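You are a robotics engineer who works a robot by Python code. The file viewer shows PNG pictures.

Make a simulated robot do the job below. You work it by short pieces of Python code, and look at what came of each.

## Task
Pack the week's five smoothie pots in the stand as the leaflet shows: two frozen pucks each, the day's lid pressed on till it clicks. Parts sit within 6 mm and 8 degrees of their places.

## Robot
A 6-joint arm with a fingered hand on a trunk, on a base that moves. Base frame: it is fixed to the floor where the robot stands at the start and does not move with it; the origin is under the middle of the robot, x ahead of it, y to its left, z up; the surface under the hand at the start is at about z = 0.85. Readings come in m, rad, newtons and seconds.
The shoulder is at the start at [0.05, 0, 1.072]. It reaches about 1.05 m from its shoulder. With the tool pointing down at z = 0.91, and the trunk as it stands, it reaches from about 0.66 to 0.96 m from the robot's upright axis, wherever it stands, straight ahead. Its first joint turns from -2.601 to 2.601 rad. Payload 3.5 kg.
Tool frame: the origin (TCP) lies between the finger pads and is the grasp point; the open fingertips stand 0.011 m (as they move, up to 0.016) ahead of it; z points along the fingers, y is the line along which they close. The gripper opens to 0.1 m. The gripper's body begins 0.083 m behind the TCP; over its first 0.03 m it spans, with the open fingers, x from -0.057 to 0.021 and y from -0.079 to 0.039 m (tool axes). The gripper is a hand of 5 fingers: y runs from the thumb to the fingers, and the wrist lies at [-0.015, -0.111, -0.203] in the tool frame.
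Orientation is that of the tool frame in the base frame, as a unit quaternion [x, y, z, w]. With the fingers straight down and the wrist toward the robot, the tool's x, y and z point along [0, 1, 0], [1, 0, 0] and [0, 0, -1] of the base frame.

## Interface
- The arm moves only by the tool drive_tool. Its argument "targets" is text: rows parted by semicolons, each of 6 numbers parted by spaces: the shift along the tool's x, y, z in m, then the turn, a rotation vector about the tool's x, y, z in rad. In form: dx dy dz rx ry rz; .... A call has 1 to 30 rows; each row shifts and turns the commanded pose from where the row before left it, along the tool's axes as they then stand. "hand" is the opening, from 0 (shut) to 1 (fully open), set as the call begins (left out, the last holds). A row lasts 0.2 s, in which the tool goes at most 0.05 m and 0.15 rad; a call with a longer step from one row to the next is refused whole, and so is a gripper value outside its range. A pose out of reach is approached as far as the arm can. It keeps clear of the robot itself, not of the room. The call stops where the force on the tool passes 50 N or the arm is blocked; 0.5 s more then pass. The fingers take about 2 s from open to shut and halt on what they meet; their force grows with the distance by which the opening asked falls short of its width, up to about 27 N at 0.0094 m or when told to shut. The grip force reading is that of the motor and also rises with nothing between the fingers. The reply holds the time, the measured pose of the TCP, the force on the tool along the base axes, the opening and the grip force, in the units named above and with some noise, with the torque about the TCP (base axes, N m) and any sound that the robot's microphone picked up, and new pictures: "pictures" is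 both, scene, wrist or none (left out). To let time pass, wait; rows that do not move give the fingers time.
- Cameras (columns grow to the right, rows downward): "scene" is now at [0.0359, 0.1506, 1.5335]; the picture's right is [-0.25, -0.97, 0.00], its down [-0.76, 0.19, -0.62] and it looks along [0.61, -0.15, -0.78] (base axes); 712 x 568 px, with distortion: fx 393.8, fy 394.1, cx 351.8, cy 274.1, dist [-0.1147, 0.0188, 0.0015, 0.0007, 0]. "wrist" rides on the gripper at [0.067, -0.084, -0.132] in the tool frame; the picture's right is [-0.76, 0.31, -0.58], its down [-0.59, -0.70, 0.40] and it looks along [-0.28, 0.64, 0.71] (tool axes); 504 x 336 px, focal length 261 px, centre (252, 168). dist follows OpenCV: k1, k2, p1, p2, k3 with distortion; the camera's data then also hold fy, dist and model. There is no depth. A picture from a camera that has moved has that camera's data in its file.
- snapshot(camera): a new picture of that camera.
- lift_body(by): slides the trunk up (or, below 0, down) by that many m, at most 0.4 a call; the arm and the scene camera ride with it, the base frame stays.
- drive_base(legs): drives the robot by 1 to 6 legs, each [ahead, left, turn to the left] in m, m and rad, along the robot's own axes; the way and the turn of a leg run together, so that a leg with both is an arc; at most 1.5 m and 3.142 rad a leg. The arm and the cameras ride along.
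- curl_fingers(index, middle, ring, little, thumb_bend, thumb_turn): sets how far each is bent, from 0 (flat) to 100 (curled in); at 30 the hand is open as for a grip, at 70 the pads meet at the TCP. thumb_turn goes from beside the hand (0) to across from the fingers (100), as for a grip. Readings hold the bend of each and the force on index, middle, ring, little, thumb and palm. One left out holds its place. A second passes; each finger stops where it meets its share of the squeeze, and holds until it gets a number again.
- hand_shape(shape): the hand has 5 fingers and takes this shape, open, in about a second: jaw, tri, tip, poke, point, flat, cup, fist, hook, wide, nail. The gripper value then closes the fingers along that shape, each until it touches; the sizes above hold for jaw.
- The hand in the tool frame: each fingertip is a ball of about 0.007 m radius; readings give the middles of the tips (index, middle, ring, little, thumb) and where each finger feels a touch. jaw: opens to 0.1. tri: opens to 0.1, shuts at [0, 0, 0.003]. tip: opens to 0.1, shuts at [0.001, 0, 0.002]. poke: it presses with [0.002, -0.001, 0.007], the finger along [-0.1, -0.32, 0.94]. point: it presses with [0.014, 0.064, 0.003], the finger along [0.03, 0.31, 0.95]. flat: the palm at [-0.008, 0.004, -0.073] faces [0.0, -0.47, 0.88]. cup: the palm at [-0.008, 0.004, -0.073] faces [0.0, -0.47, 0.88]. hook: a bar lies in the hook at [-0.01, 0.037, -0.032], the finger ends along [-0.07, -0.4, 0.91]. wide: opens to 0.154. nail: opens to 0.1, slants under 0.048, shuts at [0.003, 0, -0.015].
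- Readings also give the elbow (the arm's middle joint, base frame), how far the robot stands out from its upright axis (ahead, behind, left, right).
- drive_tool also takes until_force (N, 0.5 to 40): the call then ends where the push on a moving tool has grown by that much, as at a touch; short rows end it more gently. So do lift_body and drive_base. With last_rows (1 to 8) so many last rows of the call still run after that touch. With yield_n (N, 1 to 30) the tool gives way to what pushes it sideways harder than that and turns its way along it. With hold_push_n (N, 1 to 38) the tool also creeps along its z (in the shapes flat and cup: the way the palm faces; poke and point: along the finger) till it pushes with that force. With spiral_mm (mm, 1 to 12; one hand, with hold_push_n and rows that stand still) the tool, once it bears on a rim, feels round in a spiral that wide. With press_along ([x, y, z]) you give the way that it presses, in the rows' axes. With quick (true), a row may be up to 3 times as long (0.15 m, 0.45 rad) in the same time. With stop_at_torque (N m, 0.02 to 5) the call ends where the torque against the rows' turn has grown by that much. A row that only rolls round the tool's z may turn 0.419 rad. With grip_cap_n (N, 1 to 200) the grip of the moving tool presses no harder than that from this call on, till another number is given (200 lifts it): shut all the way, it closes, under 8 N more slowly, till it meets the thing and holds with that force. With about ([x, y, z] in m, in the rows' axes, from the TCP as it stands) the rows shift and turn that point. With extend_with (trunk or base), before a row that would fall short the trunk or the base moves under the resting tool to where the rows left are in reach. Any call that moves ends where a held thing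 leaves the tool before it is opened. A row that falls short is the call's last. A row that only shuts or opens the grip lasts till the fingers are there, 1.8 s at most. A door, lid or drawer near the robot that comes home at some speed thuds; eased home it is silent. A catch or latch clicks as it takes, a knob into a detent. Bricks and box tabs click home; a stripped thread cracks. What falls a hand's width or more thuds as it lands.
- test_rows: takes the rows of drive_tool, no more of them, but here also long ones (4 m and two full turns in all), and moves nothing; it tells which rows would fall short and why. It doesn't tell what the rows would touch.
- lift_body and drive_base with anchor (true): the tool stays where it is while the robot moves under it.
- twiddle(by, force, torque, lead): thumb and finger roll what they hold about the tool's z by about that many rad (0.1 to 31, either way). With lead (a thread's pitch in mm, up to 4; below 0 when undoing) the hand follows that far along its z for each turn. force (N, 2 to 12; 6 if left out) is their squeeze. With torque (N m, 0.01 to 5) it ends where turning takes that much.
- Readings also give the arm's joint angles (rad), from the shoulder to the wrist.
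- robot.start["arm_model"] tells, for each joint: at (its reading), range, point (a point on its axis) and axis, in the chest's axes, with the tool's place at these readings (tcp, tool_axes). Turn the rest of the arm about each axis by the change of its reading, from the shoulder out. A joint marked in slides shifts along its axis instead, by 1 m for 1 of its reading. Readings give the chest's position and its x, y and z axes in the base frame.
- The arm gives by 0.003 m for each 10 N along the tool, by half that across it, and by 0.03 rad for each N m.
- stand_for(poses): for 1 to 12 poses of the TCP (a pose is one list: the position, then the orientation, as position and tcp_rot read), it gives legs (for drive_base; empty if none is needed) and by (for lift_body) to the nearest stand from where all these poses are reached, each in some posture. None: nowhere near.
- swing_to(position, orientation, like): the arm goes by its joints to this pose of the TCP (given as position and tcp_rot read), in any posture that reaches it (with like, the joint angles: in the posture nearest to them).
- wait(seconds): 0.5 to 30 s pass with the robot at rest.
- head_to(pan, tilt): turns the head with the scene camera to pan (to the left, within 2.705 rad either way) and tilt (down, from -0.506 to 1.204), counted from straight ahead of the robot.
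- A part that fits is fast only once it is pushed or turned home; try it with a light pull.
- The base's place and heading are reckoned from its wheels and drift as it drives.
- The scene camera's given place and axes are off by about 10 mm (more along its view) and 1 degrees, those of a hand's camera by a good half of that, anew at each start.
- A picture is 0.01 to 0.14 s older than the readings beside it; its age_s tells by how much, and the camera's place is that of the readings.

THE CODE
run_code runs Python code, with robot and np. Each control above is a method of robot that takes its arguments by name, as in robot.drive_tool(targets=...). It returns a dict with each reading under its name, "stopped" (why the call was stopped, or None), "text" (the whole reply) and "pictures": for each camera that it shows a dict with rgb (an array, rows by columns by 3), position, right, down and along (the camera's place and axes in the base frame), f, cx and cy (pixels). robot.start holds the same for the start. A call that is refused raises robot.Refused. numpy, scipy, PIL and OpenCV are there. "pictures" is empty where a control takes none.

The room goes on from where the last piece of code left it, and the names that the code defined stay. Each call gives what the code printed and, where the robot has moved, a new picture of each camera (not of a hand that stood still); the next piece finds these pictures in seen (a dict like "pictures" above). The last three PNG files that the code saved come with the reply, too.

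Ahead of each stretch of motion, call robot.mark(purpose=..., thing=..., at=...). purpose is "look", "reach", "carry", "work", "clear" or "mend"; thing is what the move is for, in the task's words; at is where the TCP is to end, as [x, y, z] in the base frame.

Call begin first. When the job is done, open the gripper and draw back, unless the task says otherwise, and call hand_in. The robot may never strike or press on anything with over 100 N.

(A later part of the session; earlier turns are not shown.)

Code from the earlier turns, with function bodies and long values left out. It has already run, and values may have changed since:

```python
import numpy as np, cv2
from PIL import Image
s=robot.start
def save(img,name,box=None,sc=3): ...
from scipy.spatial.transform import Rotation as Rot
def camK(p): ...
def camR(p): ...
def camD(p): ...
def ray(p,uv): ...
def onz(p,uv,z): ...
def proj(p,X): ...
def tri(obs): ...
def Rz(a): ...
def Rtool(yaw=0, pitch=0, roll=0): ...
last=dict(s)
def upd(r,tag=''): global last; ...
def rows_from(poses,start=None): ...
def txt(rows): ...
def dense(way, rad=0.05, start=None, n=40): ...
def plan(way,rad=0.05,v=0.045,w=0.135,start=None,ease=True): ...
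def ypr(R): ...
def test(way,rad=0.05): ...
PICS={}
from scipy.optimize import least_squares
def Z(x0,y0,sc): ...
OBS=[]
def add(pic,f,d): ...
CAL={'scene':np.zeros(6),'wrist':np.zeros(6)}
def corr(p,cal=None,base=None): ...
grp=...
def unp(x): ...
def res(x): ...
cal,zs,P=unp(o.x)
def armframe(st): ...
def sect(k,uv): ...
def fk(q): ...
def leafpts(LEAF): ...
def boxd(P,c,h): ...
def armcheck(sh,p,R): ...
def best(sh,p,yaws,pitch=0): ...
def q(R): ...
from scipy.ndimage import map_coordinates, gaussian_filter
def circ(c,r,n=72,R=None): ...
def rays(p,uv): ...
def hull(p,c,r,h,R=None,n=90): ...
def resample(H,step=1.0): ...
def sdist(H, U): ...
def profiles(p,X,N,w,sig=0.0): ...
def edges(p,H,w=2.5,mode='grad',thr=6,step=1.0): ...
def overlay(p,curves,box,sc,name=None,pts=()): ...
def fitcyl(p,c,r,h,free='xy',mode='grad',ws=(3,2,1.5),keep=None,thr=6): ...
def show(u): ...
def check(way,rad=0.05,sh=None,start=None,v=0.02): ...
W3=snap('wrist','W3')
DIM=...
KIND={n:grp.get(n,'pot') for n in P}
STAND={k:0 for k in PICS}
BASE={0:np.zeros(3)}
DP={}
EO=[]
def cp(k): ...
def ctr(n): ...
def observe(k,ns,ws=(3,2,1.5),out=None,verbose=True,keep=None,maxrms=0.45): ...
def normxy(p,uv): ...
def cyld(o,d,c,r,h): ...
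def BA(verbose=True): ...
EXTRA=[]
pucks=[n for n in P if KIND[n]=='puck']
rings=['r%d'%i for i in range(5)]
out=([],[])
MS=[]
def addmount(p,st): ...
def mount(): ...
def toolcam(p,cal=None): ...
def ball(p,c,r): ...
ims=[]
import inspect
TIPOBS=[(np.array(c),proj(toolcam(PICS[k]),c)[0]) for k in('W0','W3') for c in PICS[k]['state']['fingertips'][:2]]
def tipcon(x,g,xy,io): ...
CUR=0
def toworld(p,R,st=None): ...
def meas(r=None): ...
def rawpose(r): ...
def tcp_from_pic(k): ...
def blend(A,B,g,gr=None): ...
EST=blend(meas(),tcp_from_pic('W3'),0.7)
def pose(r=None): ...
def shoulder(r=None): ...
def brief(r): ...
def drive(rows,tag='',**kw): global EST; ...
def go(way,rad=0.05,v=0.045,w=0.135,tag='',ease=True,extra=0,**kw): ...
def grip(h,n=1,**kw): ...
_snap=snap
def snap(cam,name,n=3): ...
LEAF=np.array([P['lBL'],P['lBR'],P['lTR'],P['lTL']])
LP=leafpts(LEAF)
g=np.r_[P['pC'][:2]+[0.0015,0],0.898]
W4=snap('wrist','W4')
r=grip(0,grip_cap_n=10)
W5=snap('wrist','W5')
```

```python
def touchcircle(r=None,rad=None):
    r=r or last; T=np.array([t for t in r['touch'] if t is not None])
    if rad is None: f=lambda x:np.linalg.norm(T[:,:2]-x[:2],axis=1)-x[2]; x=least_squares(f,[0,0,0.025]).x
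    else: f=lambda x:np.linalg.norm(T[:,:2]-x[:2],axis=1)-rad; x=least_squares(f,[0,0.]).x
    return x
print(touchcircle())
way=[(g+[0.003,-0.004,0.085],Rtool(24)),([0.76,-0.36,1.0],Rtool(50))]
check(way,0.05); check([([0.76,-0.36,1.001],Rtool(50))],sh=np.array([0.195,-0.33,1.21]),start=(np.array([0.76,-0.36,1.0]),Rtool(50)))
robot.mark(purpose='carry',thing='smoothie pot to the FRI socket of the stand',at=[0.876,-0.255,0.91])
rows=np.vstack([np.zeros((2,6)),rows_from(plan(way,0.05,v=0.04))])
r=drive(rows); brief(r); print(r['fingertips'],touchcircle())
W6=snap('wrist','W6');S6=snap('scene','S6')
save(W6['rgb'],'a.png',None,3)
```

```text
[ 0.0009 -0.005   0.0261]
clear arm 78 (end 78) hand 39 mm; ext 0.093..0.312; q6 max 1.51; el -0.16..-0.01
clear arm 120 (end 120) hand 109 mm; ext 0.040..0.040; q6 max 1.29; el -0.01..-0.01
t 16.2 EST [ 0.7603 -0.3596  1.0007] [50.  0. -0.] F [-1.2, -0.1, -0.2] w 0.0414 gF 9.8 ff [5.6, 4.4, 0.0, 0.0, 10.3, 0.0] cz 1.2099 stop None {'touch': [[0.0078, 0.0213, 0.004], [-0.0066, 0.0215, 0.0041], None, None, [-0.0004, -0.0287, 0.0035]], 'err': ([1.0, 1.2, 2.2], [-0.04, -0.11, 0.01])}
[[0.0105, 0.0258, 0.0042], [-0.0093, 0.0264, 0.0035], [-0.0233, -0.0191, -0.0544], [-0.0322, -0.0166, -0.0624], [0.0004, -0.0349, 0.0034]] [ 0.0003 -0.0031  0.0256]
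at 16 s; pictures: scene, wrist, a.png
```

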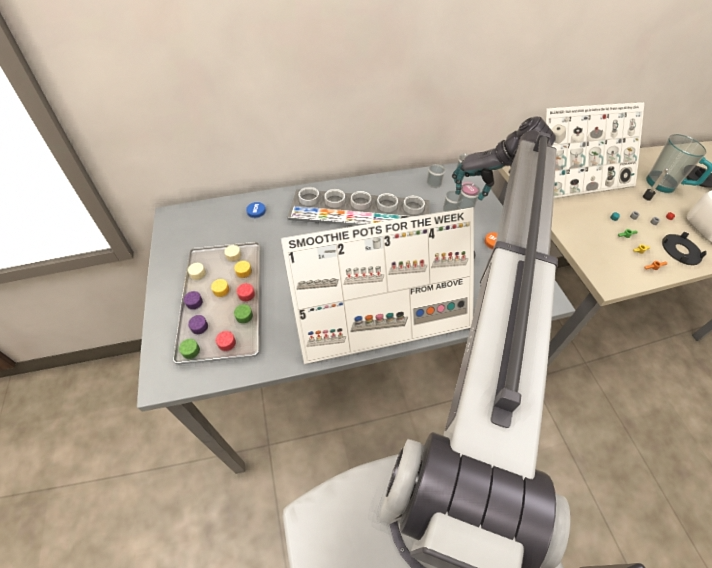

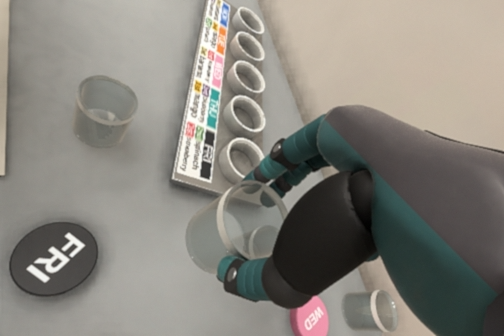

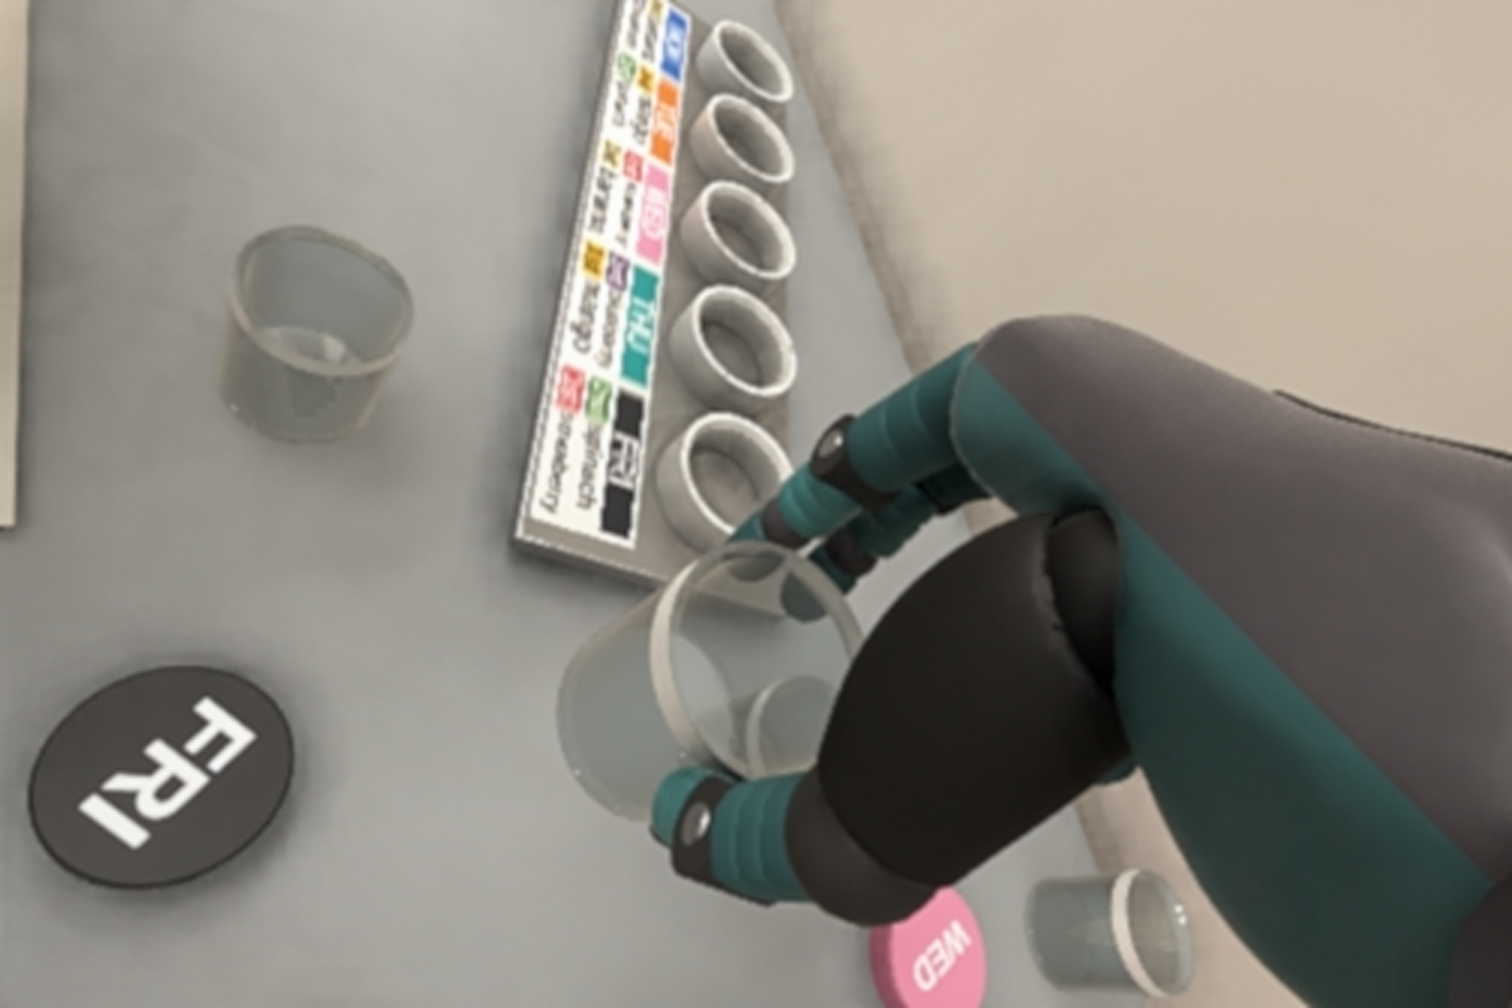

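```python
DIM.update(band_z=0.8995,band_r=0.0272,bandS_z=0.91,bandS_r=0.0272)
def handmask(p,grow=3):
    im=p['rgb'].astype(int); R_,G_,B_=im[...,0],im[...,1],im[...,2]
    m=((G_-R_>14)&(B_-R_>10)&(R_<90))|(im.max(2)<62)
    n,l,st,_=cv2.connectedComponentsWithStats(m.astype(np.uint8)); m=(l==l[300,440])|(l==l[230,320])
    m=m.astype(np.uint8); cv2.fillPoly(m,[np.array([[318,125],[335,103],[365,106],[504,150],[504,336],[420,336],[370,250]])],1)
    return cv2.dilate(m,np.ones((2*grow+1,2*grow+1),np.uint8))>0
def notmask(m):
    return lambda E:~m[np.clip(np.round(E[:,1]).astype(int),0,m.shape[0]-1),np.clip(np.round(E[:,0]).astype(int),0,m.shape[1]-1)]
def potedges(p,c,R=None,w=2.5,keep=None,body=True,dz=None):
    # c: rim centre. returns body silhouette points and near band ridge points
    R=np.eye(3) if R is None else R; ax=R[:,2]; dz=DIM['pot_z']-DIM['band_z']
    H=hull(p,c,DIM['pot_r'],DIM['pot_h'],R); top=hull(p,c,DIM['pot_r']+0.003,0.009,R)
    E=edges(p,H,w,'grad',2.5); E=E[sdist(top,E)>0]
    B=hull(p,c-ax*dz,DIM['band_r'],0,R); F=edges(p,B,w,'ridge',1.5)
    d=rays(p,F); t=((c-ax*dz-p['position'])@ax)/(d@ax); X=p['position']+d*t[:,None]-c; X-=np.outer(X@ax,ax); X/=np.linalg.norm(X,axis=1,keepdims=True)
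    v=p['position']-c; v-=ax*(v@ax); v/=np.linalg.norm(v); F=F[X@v>0.45]
    if keep is not None: E=E[keep(E)];F=F[keep(F)]
    return (E if body else E[:0]),F
def fitpot(p,c,keep=None,ws=(3.5,2.5,1.5),body=True):
    c=np.array(c,float); dz=np.array([0,0,DIM['pot_z']-DIM['band_z']])
    for w in ws:
        E,F=potedges(p,c,None,w,keep,body)
        f=lambda x:np.r_[sdist(hull(p,[*x,c[2]],DIM['pot_r'],DIM['pot_h']),E),sdist(hull(p,np.r_[x,c[2]]-dz,DIM['band_r'],0),F)]
        o=least_squares(f,c[:2],loss='cauchy',f_scale=.4,x_scale=.001); c[:2]=o.x
    k=np.abs(o.fun)<1.2
    return c,E[k[:len(E)]],F[k[len(E):]],np.median(np.abs(o.fun))*1.48
def sub(E,n=24): return E[np.linspace(0,len(E)-1,min(len(E),n)).astype(int)]
def obspot(k,n,out=None,keep=None,ws=(3.5,2.5,1.5),add=True):
    p=cp(k); S=KIND[n]=='potS'; c0=ctr(n)
    if keep is None and p['cam']=='wrist': keep=notmask(handmask(p))
    c,E,F,rms=fitpot(p,c0,keep,ws,not S); print(k,n,'d(mm)',np.round((c-c0)[:2]*1e3,1),len(E),len(F),'rms %.2f'%rms)
    if add:
        EO[:]=[e for e in EO if e[:2]!=(k,n)]
        if len(E)>5: EO.append((k,n,'pot',sub(E)))
        if len(F)>5: EO.append((k,n,'bandS' if S else 'band',sub(F,14)))
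    if out is not None: out[0].append(hull(p,c,DIM['pot_r'],DIM['pot_h'])); out[1].extend([E,F])
    return c
EO[:]=[e for e in EO if e[2]!='pot']
OBS[:]=[o for o in OBS if KIND[o[1]]!='pot']
P['pE']=np.array([0.706,-0.205,0.9018])
outs={k:([],[]) for k in('W1','W3','W4','W6')}
def leafkeep(k):
    p=cp(k); H=proj(p,LEAF) if k[0]=='S' else None
    im=p['rgb'].astype(int); m=cv2.dilate(((im.min(2)>175)&(im[...,0]-im[...,2]>15)).astype(np.uint8),np.ones((7,7),np.uint8))>0
    return notmask(m|handmask(p))
for k in('W1','W2'):
    for n in('pA','pB','pC','pD'): obspot(k,n,outs.get(k))
obspot('W3','pC',outs['W3']);obspot('W4','pC',outs['W4'])
obspot('W6','pE',outs['W6'],ws=(6,3,1.5)); obspot('W6','pA',outs['W6'],ws=(5,3,1.5))
for n in('pA','pB'): obspot('S2',n)
observe('W4',['r3','r4'],out=outs['W4']); observe('W6',rings+['FRI'],ws=(4,2.5,1.5),out=outs['W6'],keep=notmask(handmask(W6)))
src=inspect.getsource(BA) if False else None
overlay(cp('W6'),outs['W6'][0],(0,0,504,336),3,'a.png',outs['W6'][1]);overlay(cp('W4'),outs['W4'][0],(160,0,420,336),4,'b.png',outs['W4'][1]);overlay(cp('W1'),outs['W1'][0],(60,20,270,220),6,'c.png',outs['W1'][1]);
```

```text
W1 pA d(mm) [ 3.9 -2. ] 44 22 rms 0.46
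W1 pB d(mm) [ 5.3 -2.7] 44 19 rms 0.46
W1 pC d(mm) [1.4 0.4] 20 43 rms 0.41
W1 pD d(mm) [ 4.9 -2.9] 49 26 rms 0.43
W2 pA d(mm) [ 3.2 -2.5] 48 22 rms 0.55
W2 pB d(mm) [ 4.  -2.6] 45 19 rms 0.41
W2 pC d(mm) [1.6 0.3] 14 43 rms 0.26
W2 pD d(mm) [ 4.5 -3. ] 48 26 rms 0.56
W3 pC d(mm) [ 0.5 -0.9] 73 67 rms 0.44
W4 pC d(mm) [ 0.5 -0.1] 121 91 rms 0.52
W6 pE d(mm) [ 1.  -0.6] 56 67 rms 0.57
Traceback (most recent call last):
  File "code19", line 33, in obspot
    c,E,F,rms=fitpot(p,c0,keep,ws,not S); print(k,n,'d(mm)',np.round((c-c0)[:2]*1e3,1),len(E),len(F),'rms %.2f'%rms)
              ~~~~~~^^^^^^^^^^^^^^^^^^^^
  File "code19", line 24, in fitpot
    E,F=potedges(p,c,None,w,keep,body)
        ~~~~~~~~^^^^^^^^^^^^^^^^^^^^^^
  File "code19", line 17, in potedges
    d=rays(p,F); t=((c-ax*dz-p['position'])@ax)/(d@ax); X=p['position']+d*t[:,None]-c; X-=np.outer(X@ax,ax); X/=np.linalg.norm(X,axis=1,keepdims=True)
  File "code12", line 8, in rays
    x=cv2.undistortPointsIter(np.array(uv,float)[:,None],camK(p),camD(p),None,None,(3,50,1e-9))[:,0]
      ~~~~~~~~~~~~~~~~~~~~~~~^^^^^^^^^^^^^^^^^^^^^^^^^^^^^^^^^^^^^^^^^^^^^^^^^^^^^^^^^^^^^^^^^^
cv2.error: OpenCV(4.12.0) /io/opencv/modules/calib3d/src/undistort.dispatch.cpp:347: error: (-215:Assertion failed) CV_IS_MAT(_src) && CV_IS_MAT(_dst) && (_src->rows == 1 || _src->cols == 1) && (_dst->rows == 1 || _dst->cols == 1) && _src->cols + _src->rows - 1 == _dst->rows + _dst->cols - 1 && (CV_MAT_TYPE(_src->type) == CV_32FC2 || CV_MAT_TYPE(_src->type) == CV_64FC2) && (CV_MAT_TYPE(_dst->type) == CV_32FC2 || CV_MAT_TYPE(_dst->type) == CV_64FC2) in function 'cvUndistortPointsInternal'
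at 16 s; pictures: none, as the robot has not moved
```

```python
def BA(verbose=True,full=False):
    pics=sorted({e[0] for e in EO}|{o[0] for o in OBS}); objs=sorted({e[1] for e in EO}|{o[1] for o in OBS})
    dk=list(DIM); stands=sorted({STAND[k] for k in pics}-{0})
    ip={k:i for i,k in enumerate(pics)}; io={n:i for i,n in enumerate(objs)}; idk={k:i for i,k in enumerate(dk)}
    n0=12; n1=n0+len(dk); n2=n1+2*len(objs); n3=n2+6*len(pics); n4=n3+3*len(stands)
    x0=np.r_[CAL['scene'],CAL['wrist'],[DIM[k] for k in dk],np.concatenate([P[n][:2] for n in objs]),np.concatenate([DP.get(k,np.zeros(6)) for k in pics]),np.concatenate([BASE[i] for i in stands]+[np.zeros(0)])]
    rep=lambda f:np.concatenate([[f(e)]*len(e[3]) for e in EO])
    eI=rep(lambda e:ip[e[0]]).astype(int); eO=rep(lambda e:io[e[1]]).astype(int)
    ez=rep(lambda e:idk[e[2]+'_z']).astype(int); er=rep(lambda e:idk[e[2]+'_r']).astype(int); eh=rep(lambda e:idk.get(e[2]+'_h',-1)).astype(int)
    eN=np.vstack([normxy(PICS[e[0]],e[3]) for e in EO]); eN=np.c_[eN,np.ones(len(eN))]; ef=rep(lambda e:PICS[e[0]]['f'])
    esig=rep(lambda e:(1.0 if e[2][:3]=='pot' else 0.8 if e[2][:4]=='band' else 0.5)*(1.3 if e[0][0]=='S' else 1))
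    mI=np.array([ip[o[0]] for o in OBS]); mO=np.array([io[o[1]] for o in OBS]); mz=np.array([idk.get(KIND[o[1]]+'_z',idk.get(KIND[o[1]])) for o in OBS])
    mN=np.vstack([normxy(PICS[o[0]],o[2]) for o in OBS]); mf=np.array([PICS[o[0]]['f'] for o in OBS])
    msig=np.array([0.5 if KIND[o[1]] in('lT','lB','tab','t2BL') else 2.0 for o in OBS])
    Rn=np.array([camR(PICS[k]) for k in pics]); On=np.array([PICS[k]['position'] for k in pics]); isw=np.array([PICS[k]['cam']=='wrist' for k in pics]).astype(int)
    si=np.array([0 if STAND[k]==0 else 1+stands.index(STAND[k]) for k in pics])
    def cams(x):
        c=x[:12].reshape(2,6)[isw]; O=On+np.einsum('nji,nj->ni',Rn,c[:,:3]); R=Rot.from_rotvec(c[:,3:]).as_matrix().transpose(0,2,1)@Rn
        b=np.vstack([np.zeros(3),x[n3:n4].reshape(-1,3)])[si]; B=Rot.from_rotvec(b[:,2:]*[0,0,1.]).as_matrix()
        O=np.einsum('nij,nj->ni',B,O)+b*[1,1,0]; R=R@B.transpose(0,2,1)
        d=x[n2:n3].reshape(-1,6); return O+d[:,:3],R@Rot.from_rotvec(d[:,3:]).as_matrix().transpose(0,2,1)
    def ed(x,N,OR=None):
        O,R=OR or cams(x); D=np.r_[x[n0:n1],0]; xy=x[n1:n2].reshape(-1,2)
        return cyld(O[eI],np.einsum('ni,nij->nj',N,R[eI]),np.c_[xy[eO],D[ez]],D[er],D[eh])
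    e0=ed(x0,eN); sc=np.hypot(ed(x0,eN+[1e-5,0,0])-e0,ed(x0,eN+[0,1e-5,0])-e0)/1e-5/ef
    def res(x):
        O,R=cams(x); D=x[n0:n1]; xy=x[n1:n2].reshape(-1,2)
        r1=ed(x,eN,(O,R))/sc/esig
        X=np.einsum('nij,nj->ni',R[mI],np.c_[xy[mO],D[mz]]-O[mI]); r2=((X[:,:2]/X[:,2:]-mN)*(mf/msig)[:,None]).ravel()
        rob=lambda r:r*np.sqrt(2/(np.sqrt(1+r*r)+1))
        g=lambda k:D[idk[k]]
        pr=[x[:3]/[.007,.007,.012],x[3:6]/.012,x[6:9]/.004,x[9:12]/.007,(x[n2:n3].reshape(-1,6)/([.0007]*3+[.001]*3)).ravel(),x[n3:n4]/.05,(D-x0[n0:n1])/.05,
            [(g('tab')-.85)/.01,(g('lB')-g('tab')-.003)/.002,(g('pot_z')-g('pot_h')-g('tab'))/.0005,(g('lid_z')-g('lid_h')-g('tab'))/.001,(g('pot_z')-g('band_z')-.0025)/.0003,
             (g('potS_z')-g('bandS_z')-.0025)/.0003,(g('band_r')-g('bandS_r'))/.0002]]+[f(x,g,xy,io) for f in EXTRA]
        return np.concatenate([rob(r1),rob(r2)]+pr)
    o=least_squares(res,x0,x_scale=.001,max_nfev=8); x=o.x
    CAL['scene'],CAL['wrist']=x[:6].copy(),x[6:12].copy(); DIM.update(zip(dk,x[n0:n1].tolist()))
    for n in objs: P[n]=np.r_[x[n1+2*io[n]:n1+2*io[n]+2],0]; P[n]=ctr(n)
    for k in pics: DP[k]=x[n2+6*ip[k]:n2+6*ip[k]+6].copy()
    for j,i in enumerate(stands): BASE[i]=x[n3+3*j:n3+3*j+3].copy()
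    sd=np.sqrt(np.diag(np.linalg.inv(o.jac.T@o.jac)))
    if verbose:
        print('rms px %.2f'%np.std(ed(x,eN)/sc),'cal',CAL,'sd',sd[6:12]); print(' '.join('%s %.4f±%.1f'%(k,DIM[k],sd[n0+idk[k]]*1e3) for k in dk)); print('base',BASE)
    if full: print(' '.join('%s(%.4f,%.4f)'%(n,*P[n][:2]) for n in objs))
    global LEAF,LP
    LEAF=np.array([P['lBL'],P['lBR'],P['lTR'],P['lTL']]); LP=leafpts(LEAF)
    return o
obspot('W6','pB',outs['W6'],ws=(6,3,1.5))
for n in('pA','pB'): obspot('S2',n)
observe('W4',['r3','r4'],out=outs['W4']); observe('W6',rings+['FRI'],ws=(4,2.5,1.5),out=outs['W6'],keep=notmask(handmask(W6)))
o=BA(full=True); print(DP)
overlay(cp('W6'),outs['W6'][0],(0,0,504,336),3,'a.png',outs['W6'][1]);overlay(cp('W4'),outs['W4'][0],(160,0,420,336),4,'b.png',outs['W4'][1]);overlay(cp('W1'),outs['W1'][0],(60,20,270,220),6,'c.png',outs['W1'][1]);
```

```text
W6 pB d(mm) [ 3.6 -1.2] 88 42 rms 0.36
S2 pA d(mm) [ 4.9 -2.8] 32 16 rms 0.33
S2 pB d(mm) [ 5.3 -3.5] 35 15 rms 0.41
W4 r3 d(mm) -1.0 -0.4 n 89 rms 0.16 
W4 r4 d(mm) -0.2 -0.3 n 92 rms 0.12 
W6 r0 d(mm) 1.3 2.4 n 75 rms 0.08 
W6 r1 d(mm) 1.5 2.3 n 83 rms 0.09 
W6 r2 d(mm) 1.1 2.0 n 92 rms 0.12 
W6 r3 d(mm) 1.2 2.3 n 103 rms 0.22 
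W6 r4 d(mm) 0.9 2.3 n 77 rms 0.16 
W6 FRI d(mm) 0.6 1.4 n 256 rms 0.47 SKIP
rms px 0.27 cal {'scene': array([ 0.0021,  0.0076, -0.0148,  0.0011,  0.0004, -0.0221]), 'wrist': array([-0.0013,  0.0002, -0.003 ,  0.0031,  0.005 ,  0.0014])} sd [0.0005 0.0005 0.0014 0.0015 0.0015 0.0016]
tab 0.8476±1.5 lid_z 0.8598±1.4 lid_r 0.0290±0.1 lid_h 0.0126±0.4 puck_z 0.8728±2.1 puck_r 0.0212±0.1 puck_h 0.0211±0.4 ring_z 0.8826±1.2 ring_r 0.0303±0.1 pot_z 0.9029±1.4 pot_r 0.0253±0.2 pot_h 0.0551±0.6 lT 1.1119±1.3 lB 0.8518±2.0 t2BL 0.8056±6.5 potS_z 0.9117±35.4 potS_r 0.0262±50.0 potS_h 0.0500±50.0 band_z 0.9003±1.4 band_r 0.0261±0.3 bandS_z 0.9093±35.4 bandS_r 0.0261±0.3
base {0: array([0., 0., 0.])}
FRI(0.6643,-0.3407) MON(0.9796,0.2217) THU(0.5135,-0.4800) TUE(0.6948,-0.4521) WED(0.9316,-0.4758) cream1(0.8054,0.2980) cream2(0.7600,0.3987) green1(0.5939,0.2811) green2(0.5226,0.4132) lBL(0.4336,0.1544) lBR(0.4379,-0.2657) lTL(0.5840,0.1561) lTR(0.5875,-0.2634) pA(0.9955,-0.3757) pB(1.0320,-0.4992) pC(0.5604,-0.3315) pD(0.8545,-0.3785) pE(0.7057,-0.2077) purple1(0.6630,0.4057) purple2(0.5858,0.3925) r0(0.9834,0.0527) r1(0.9562,-0.0247) r2(0.9293,-0.1019) r3(0.9021,-0.1793) r4(0.8749,-0.2566) red1(0.6590,0.2706) red2(0.5260,0.3273) t2BL(1.1025,-0.6927) tFL(0.4071,0.5333) tFR(0.4229,-0.5608) yel1(0.7367,0.2729) yel2(0.6876,0.3355)
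{'S0': array([-0.0002,  0.    ,  0.0005, -0.    ,  0.0001,  0.0001]), 'S1': array([ 0.    , -0.0001, -0.0001,  0.    ,  0.0001,  0.0001]), 'S2': array([ 0.0001,  0.0001, -0.0003, -0.0001, -0.0002, -0.0001]), 'W0': array([-0.    , -0.    ,  0.0002,  0.0004, -0.0001, -0.0007]), 'W1': array([-0.    , -0.0008, -0.0009, -0.0003,  0.001 , -0.0006]), 'W2': array([ 0.    ,  0.0006,  0.0003,  0.0006, -0.0008,  0.0006]), 'W3': array([ 0.0001,  0.0005,  0.0003,  0.0001, -0.0005, -0.0005]), 'W4': array([ 0.0003,  0.0004,  0.0003,  0.0004, -0.0002,  0.0006]), 'W6': array([-0.0002, -0.0007, -0.0002, -0.001 , -0.0003,  0.0006])}
at 16 s; pictures: a.png, b.png, c.png
```

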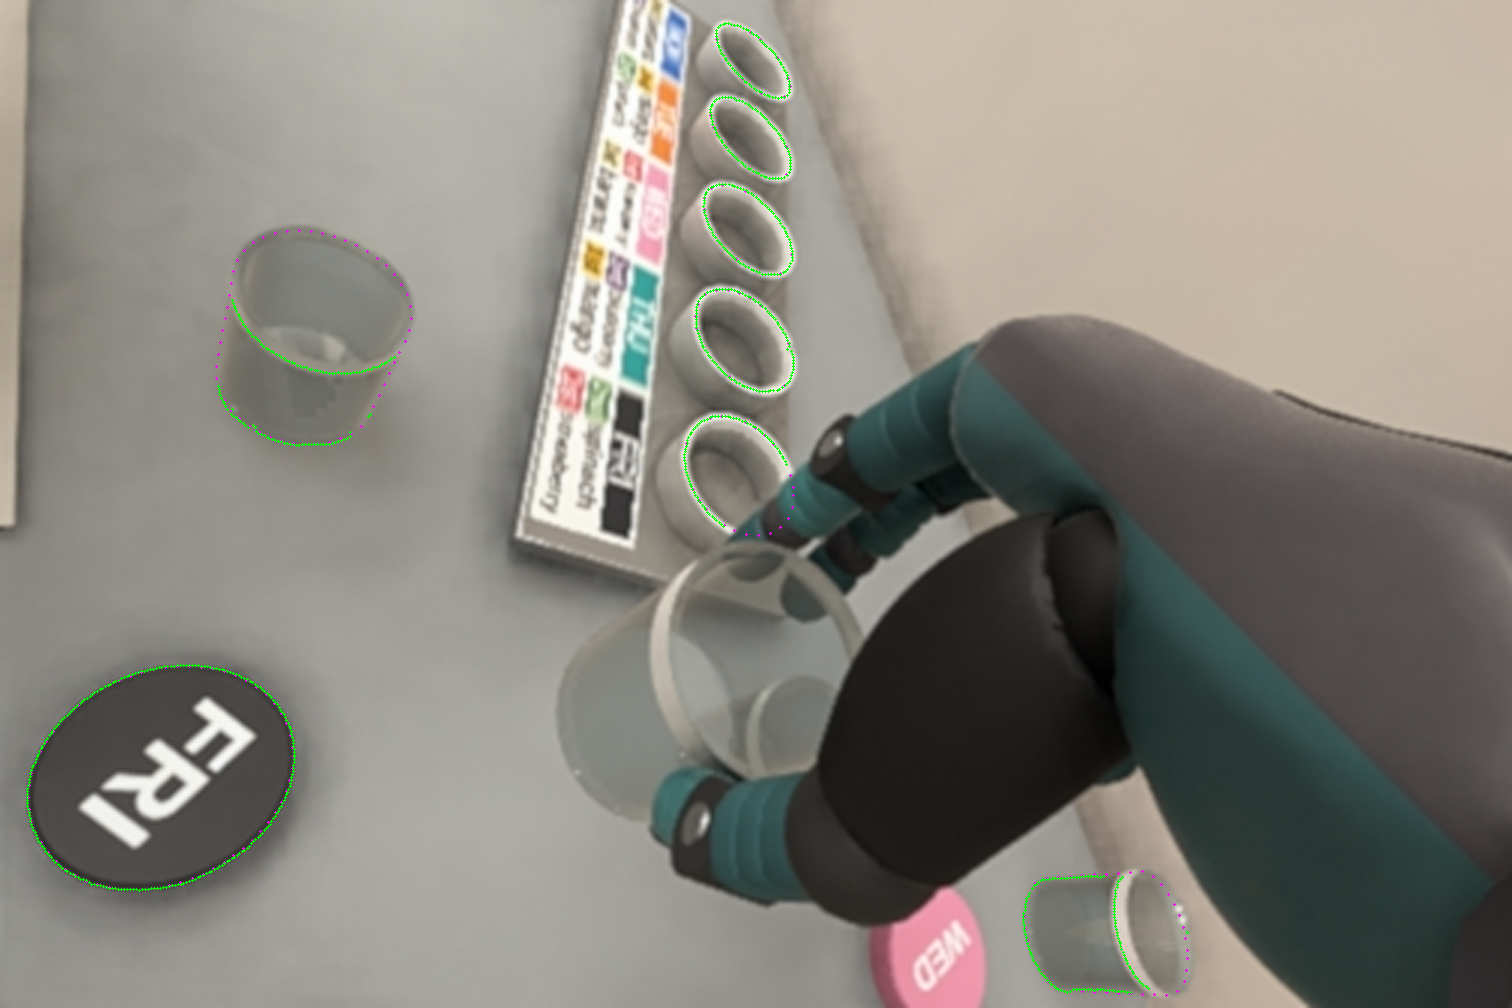

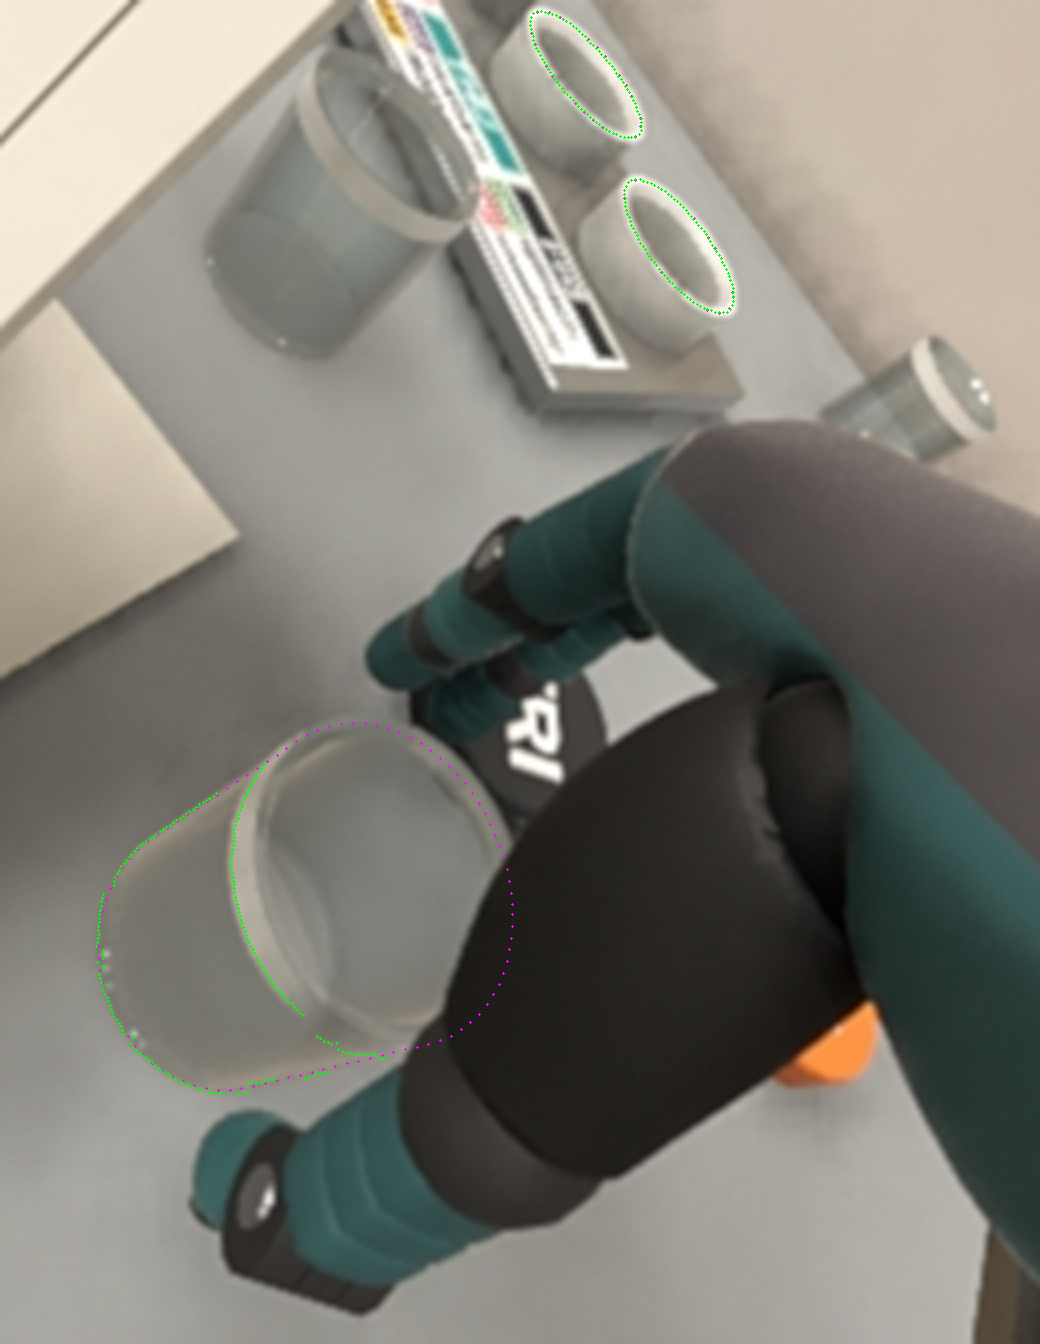

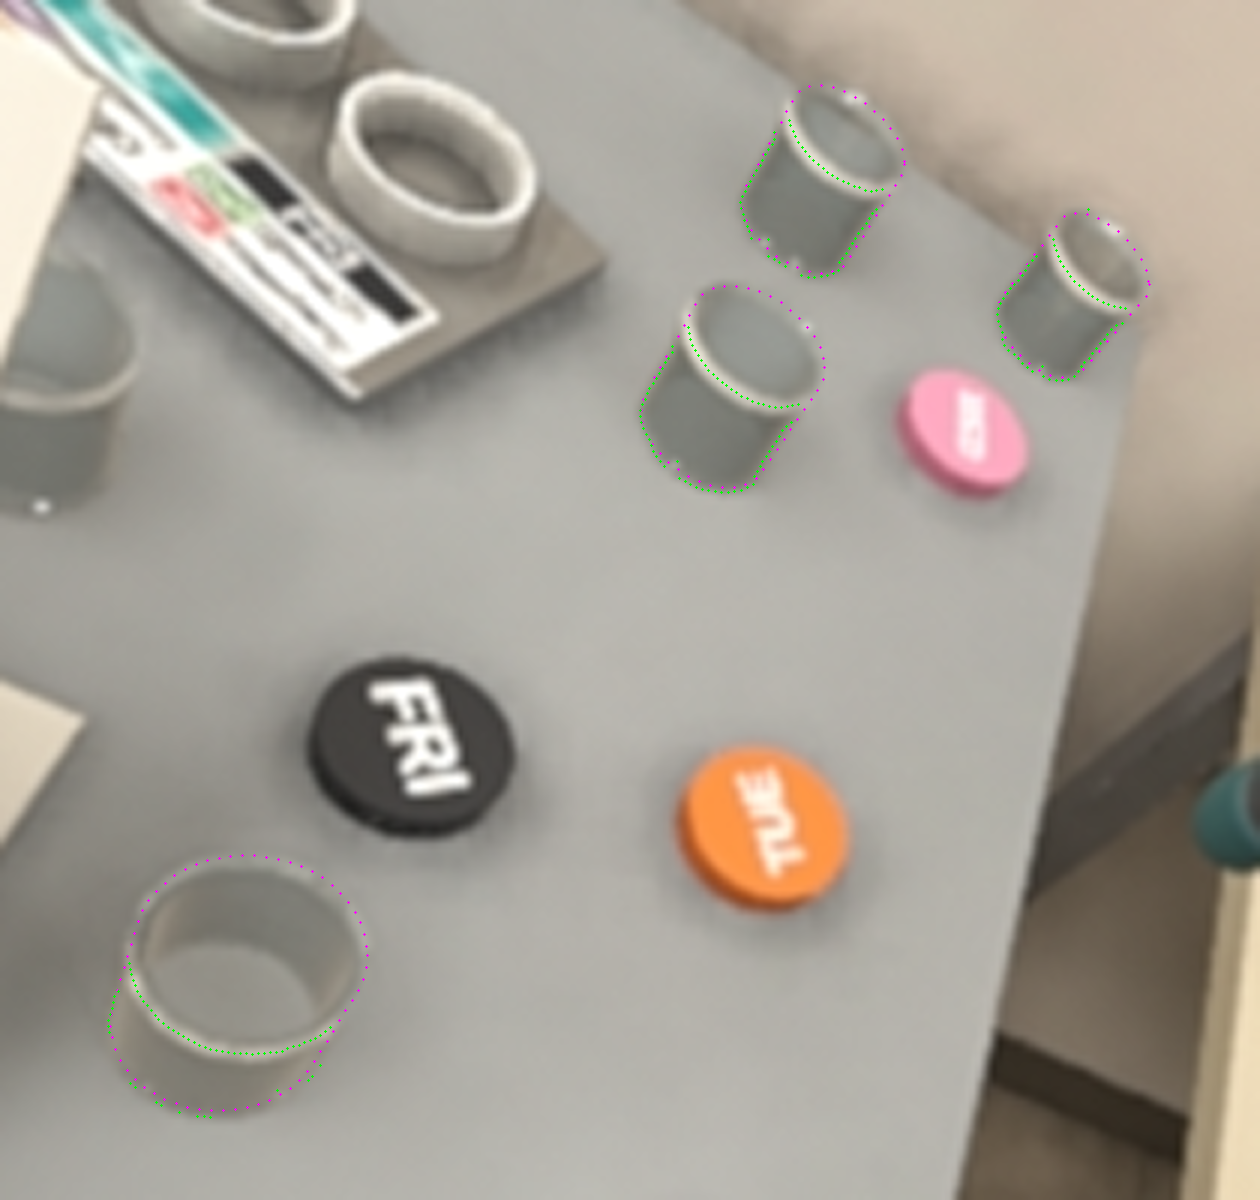

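```python
def ridge(p,H,w,sig,thr=0.3):
    X,N=resample(H,1.0); W=w+2.5*sig; ts,pr,ok=profiles(p,X,N,W,0.5); l=pr.mean(2)
    g=-gaussian_filter(l,(0.7,4*sig),order=(0,2),mode='nearest')*16*sig*sig; m=np.abs(ts)<=w; g=g[:,m]; ts=ts[m]
    i=g.argmax(1); k=ok&(i>0)&(i<len(ts)-1)&(g.max(1)>thr); i=np.clip(i,1,len(ts)-2); j=np.arange(len(i))
    a_,b_,c_=g[j,i-1],g[j,i],g[j,i+1]; t=ts[i]+.25*np.clip(.5*(a_-c_)/(a_-2*b_+c_-1e-9),-1,1)
    return (X+N*t[:,None])[k]
def potedges(p,c,R=None,w=2.5,keep=None,body=True):
    R=np.eye(3) if R is None else R; ax=R[:,2]; dz=0.0025
    H=hull(p,c,DIM['pot_r'],DIM['pot_h'],R); top=hull(p,c,DIM['pot_r']+0.003,0.009,R)
    E=edges(p,H,w,'grad',2.5); E=E[sdist(top,E)>0] if len(E) else E
    v=p['position']-c; L=np.linalg.norm(v); v-=ax*(v@ax); sig=max(0.6,0.45*0.005*p['f']/L*np.linalg.norm(v)/L); v/=np.linalg.norm(v)
    B=hull(p,c-ax*dz,DIM['band_r'],0,R); F=ridge(p,B,w,sig,1.0)
    if len(F):
        d=rays(p,F); t=((c-ax*dz-p['position'])@ax)/(d@ax); X=p['position']+d*t[:,None]-c; X-=np.outer(X@ax,ax); X/=np.linalg.norm(X,axis=1,keepdims=True); F=F[X@v>0.5]
    if keep is not None: E=E[keep(E)];F=F[keep(F)]
    return (E if body else E[:0]),F
UP=np.diag([1.,-1,-1])   # object axes in the tool frame when upright
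def heldpot(k,name=None):
    p=toolcam(PICS[k]); st=PICS[k]['state']; tc=touchcircle(st); keep=notmask(handmask(p))
    x=np.r_[tc[:2],-0.005,0,0]; RR=lambda x:Rot.from_rotvec([x[3],x[4],0]).as_matrix()@UP
    for w in(5,3,2):
        E,F=potedges(p,x[:3],RR(x),w,keep)
        def f(x):
            R=RR(x); ct=x[:3]+R[:,2]*(0.004-x[2])/R[2,2]
            return np.r_[sdist(hull(p,x[:3],DIM['pot_r'],DIM['pot_h'],R),E)*.5,sdist(hull(p,x[:3]-R[:,2]*.0025,DIM['band_r'],0,R),F)*.5,(ct[:2]-tc[:2])/.0004]
        o=least_squares(f,x,loss='soft_l1',f_scale=.4,x_scale=[.001]*3+[.02]*2); x=o.x
    R=RR(x); bot=x[:3]-R[:,2]*DIM['pot_h']
    print('held pot: rim',np.round(x[:3]*1e3,1),'bottom',np.round(bot*1e3,1),'tilt deg',np.round(np.degrees(x[3:]),1),'touch',np.round(tc*1e3,1),len(E),len(F),'rms %.2f'%(np.median(np.abs(o.fun))*3))
    if name: overlay(p,[hull(p,x[:3],DIM['pot_r'],DIM['pot_h'],R),hull(p,x[:3],DIM['band_r'],0,R)],(160,150,320,310),5,name,[E,F])
    return x[:3],R,bot
for k in('W1','W2'):
    for n in('pA','pB','pC','pD'): obspot(k,n,ws=(2.5,2))
obspot('W3','pC');obspot('W4','pC');obspot('W6','pE');obspot('W6','pB');obspot('W4','pE',keep=leafkeep('W4'))
o=BA(full=True)
hp=heldpot('W5');hp=heldpot('W6','a.png')
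print(tcp_from_pic('W6')[0],EST[0])
for bx,by in[(0.14,-0.33),(0.15,-0.32),(0.15,-0.30)]:
    sh=np.array([bx+.05,by,1.2102]); print(bx,by,'leg',np.hypot(0.462-bx,-0.5-by),'pE',best(sh,np.r_[P['pE'][:2],0.899],range(-180,180,5)),'pB',best(sh,np.r_[P['pB'][:2],0.899],range(-180,180,5)),[best(sh,np.r_[P['r%d'%i][:2],0.91],range(-180,180,5)) for i in range(5)])
```

```text
W1 pA d(mm) [ 0.1 -0.2] 43 21 rms 0.28
W1 pB d(mm) [ 0.9 -0.1] 44 18 rms 0.33
W1 pC d(mm) [0.1 0.2] 38 40 rms 0.45
W1 pD d(mm) [ 0.1 -0.3] 49 24 rms 0.36
W2 pA d(mm) [-0.3 -0.5] 48 21 rms 0.39
W2 pB d(mm) [ 0.3 -0.2] 43 18 rms 0.25
W2 pC d(mm) [0.1 0.2] 41 40 rms 0.49
W2 pD d(mm) [-0.  -0.3] 50 24 rms 0.48
W3 pC d(mm) [0.7 0.4] 71 74 rms 0.45
W4 pC d(mm) [1.  0.2] 97 67 rms 0.69
W6 pE d(mm) [0.  0.5] 52 62 rms 0.31
W6 pB d(mm) [ 0.6 -0.5] 89 28 rms 0.35
W4 pE d(mm) [-0.9  0.5] 117 26 rms 0.43
rms px 0.24 cal {'scene': array([ 0.002 ,  0.0087, -0.0151,  0.0026,  0.0003, -0.0217]), 'wrist': array([-0.0017,  0.0003, -0.0036,  0.0036,  0.0065,  0.0019])} sd [0.0005 0.0005 0.0014 0.0015 0.0015 0.0016]
tab 0.8466±1.3 lid_z 0.8597±1.3 lid_r 0.0290±0.1 lid_h 0.0128±0.4 puck_z 0.8732±2.1 puck_r 0.0212±0.1 puck_h 0.0211±0.4 ring_z 0.8834±1.2 ring_r 0.0304±0.1 pot_z 0.9018±1.2 pot_r 0.0253±0.1 pot_h 0.0553±0.5 lT 1.1123±1.3 lB 0.8514±1.9 t2BL 0.8058±6.5 potS_z 0.9117±35.4 potS_r 0.0262±50.0 potS_h 0.0500±50.0 band_z 0.8993±1.2 band_r 0.0254±0.2 bandS_z 0.9093±35.4 bandS_r 0.0254±0.3
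base {0: array([0., 0., 0.])}
FRI(0.6648,-0.3409) MON(0.9813,0.2219) THU(0.5137,-0.4801) TUE(0.6954,-0.4524) WED(0.9329,-0.4763) cream1(0.8060,0.2983) cream2(0.7605,0.3989) green1(0.5942,0.2813) green2(0.5228,0.4134) lBL(0.4339,0.1547) lBR(0.4383,-0.2658) lTL(0.5839,0.1563) lTR(0.5873,-0.2633) pA(0.9975,-0.3761) pB(1.0345,-0.5002) pC(0.5605,-0.3314) pD(0.8558,-0.3786) pE(0.7059,-0.2067) purple1(0.6633,0.4060) purple2(0.5860,0.3928) r0(0.9838,0.0528) r1(0.9564,-0.0246) r2(0.9295,-0.1020) r3(0.9022,-0.1795) r4(0.8748,-0.2568) red1(0.6593,0.2709) red2(0.5261,0.3275) t2BL(1.1040,-0.6938) tFL(0.4079,0.5342) tFR(0.4231,-0.5615) yel1(0.7371,0.2732) yel2(0.6879,0.3358)
held pot: rim [ 1.1 -5.2 -7.1] bottom [ 1.1 -4.4 48.2] tilt deg [-0.8  0.1] touch [ 0.9 -5.  26.1] 100 61 rms 0.34
held pot: rim [ 0.8 -3.3 -5.5] bottom [ 0.  -2.5 49.8] tilt deg [-0.9 -0.8] touch [ 0.3 -3.1 25.6] 97 56 rms 0.29
[ 0.7613 -0.3603  1.0028] [ 0.7603 -0.3596  1.0007]
0.14 -0.33 leg 0.3641208590564402 pE (21, 85) pB (134, 30) [(6, 55), (9, 85), (10, 105), (11, 130), (50, 80)]
0.15 -0.32 leg 0.36019994447528725 pE (18, 90) pB (129, 35) [(8, 65), (10, 90), (12, 115), (12, 140), (41, 80)]
0.15 -0.3 leg 0.37059951430081506 pE (13, 85) pB (116, 30) [(9, 70), (11, 95), (12, 115), (12, 140), (33, 85)]
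at 16 s; pictures: a.png
```

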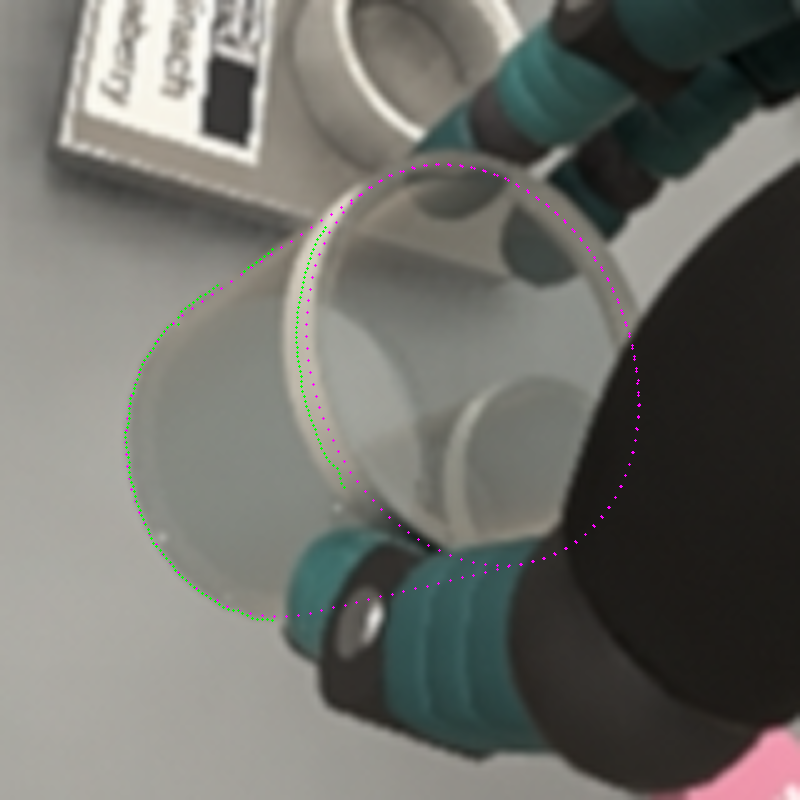

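```python
robot.mark(purpose='carry',thing='smoothie pot to the FRI socket of the stand',at=[0.876,-0.255,0.91])
r=upd(robot.drive_base(legs=[[0.148,-0.323,0.0]],anchor=True)); print(r['text'])
CUR=1;BASE[1]=BASE[0].copy(); EST=meas()
W7=snap('wrist','W7');S7=snap('scene','S7')
def marks(k,ns=None):
    p=cp(k); cs=[]
    for n in ns or P:
        kd=KIND[n]
        if kd+'_r' in DIM and (ctr(n)-p['position'])@p['along']>0.05 and abs(np.arccos((ctr(n)-p['position'])@p['along']/np.linalg.norm(ctr(n)-p['position'])))<1.0: cs.append(hull(p,ctr(n),DIM[kd+'_r'],DIM.get(kd+'_h',0)))
    return cs
overlay(cp('W7'),marks('W7'),(0,0,504,336),3,'a.png');overlay(cp('S7'),marks('S7')+[proj(cp('S7'),LEAF)],(0,100,560,460),3,'b.png');
```

```text
time_s: 23.6
position: [0.7637, -0.3538, 1.0026]
tcp_rot: [0.345, 0.939, 0.0, 0.001]
contact_force: [0.4, -0.2, 0.6]
ft_torque: [0.0, 0.04, 0.03]
gripper_width: 0.0426
gripper_force: 9.6
shape: tri
bend: [55.0, 54.0, 100.0, 100.0, 51.0, 100.0]
finger forces: [6.5, 5.0, 0.2, 0.0, 10.4, 0.0]
fingertips: [[0.0076, 0.0258, 0.0041], [-0.0073, 0.0261, 0.0037], [-0.0233, -0.0191, -0.0544], [-0.0322, -0.0166, -0.0624], [0.0004, -0.0349, 0.0034]]
touch: [[0.007, 0.0208, 0.0036], [-0.0055, 0.0224, 0.0041], -, -, [0.0, -0.0292, 0.0029]]
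joint angles: [0.255, 1.56, 0.0, 0.04, 0.599, -1.299, -1.215]
elbow: [0.6047, -0.422, 1.2085]
trunk travel left (down, up): [-0.706, 0.004]
robot x, y, heading: [0.1493, -0.3126, -0.005]
stands out: [0.675, 0.329, 0.31, 0.31]
chest position: [0.1499, -0.3148, 1.2096]
chest axes: [[1.0, -0.0051, 0.0004], [0.0051, 1.0, -0.0004], [-0.0004, 0.0004, 1.0]]
head pan, tilt: [-0.248, 0.897]
at 24 s; pictures: scene, wrist, a.png, b.png
```

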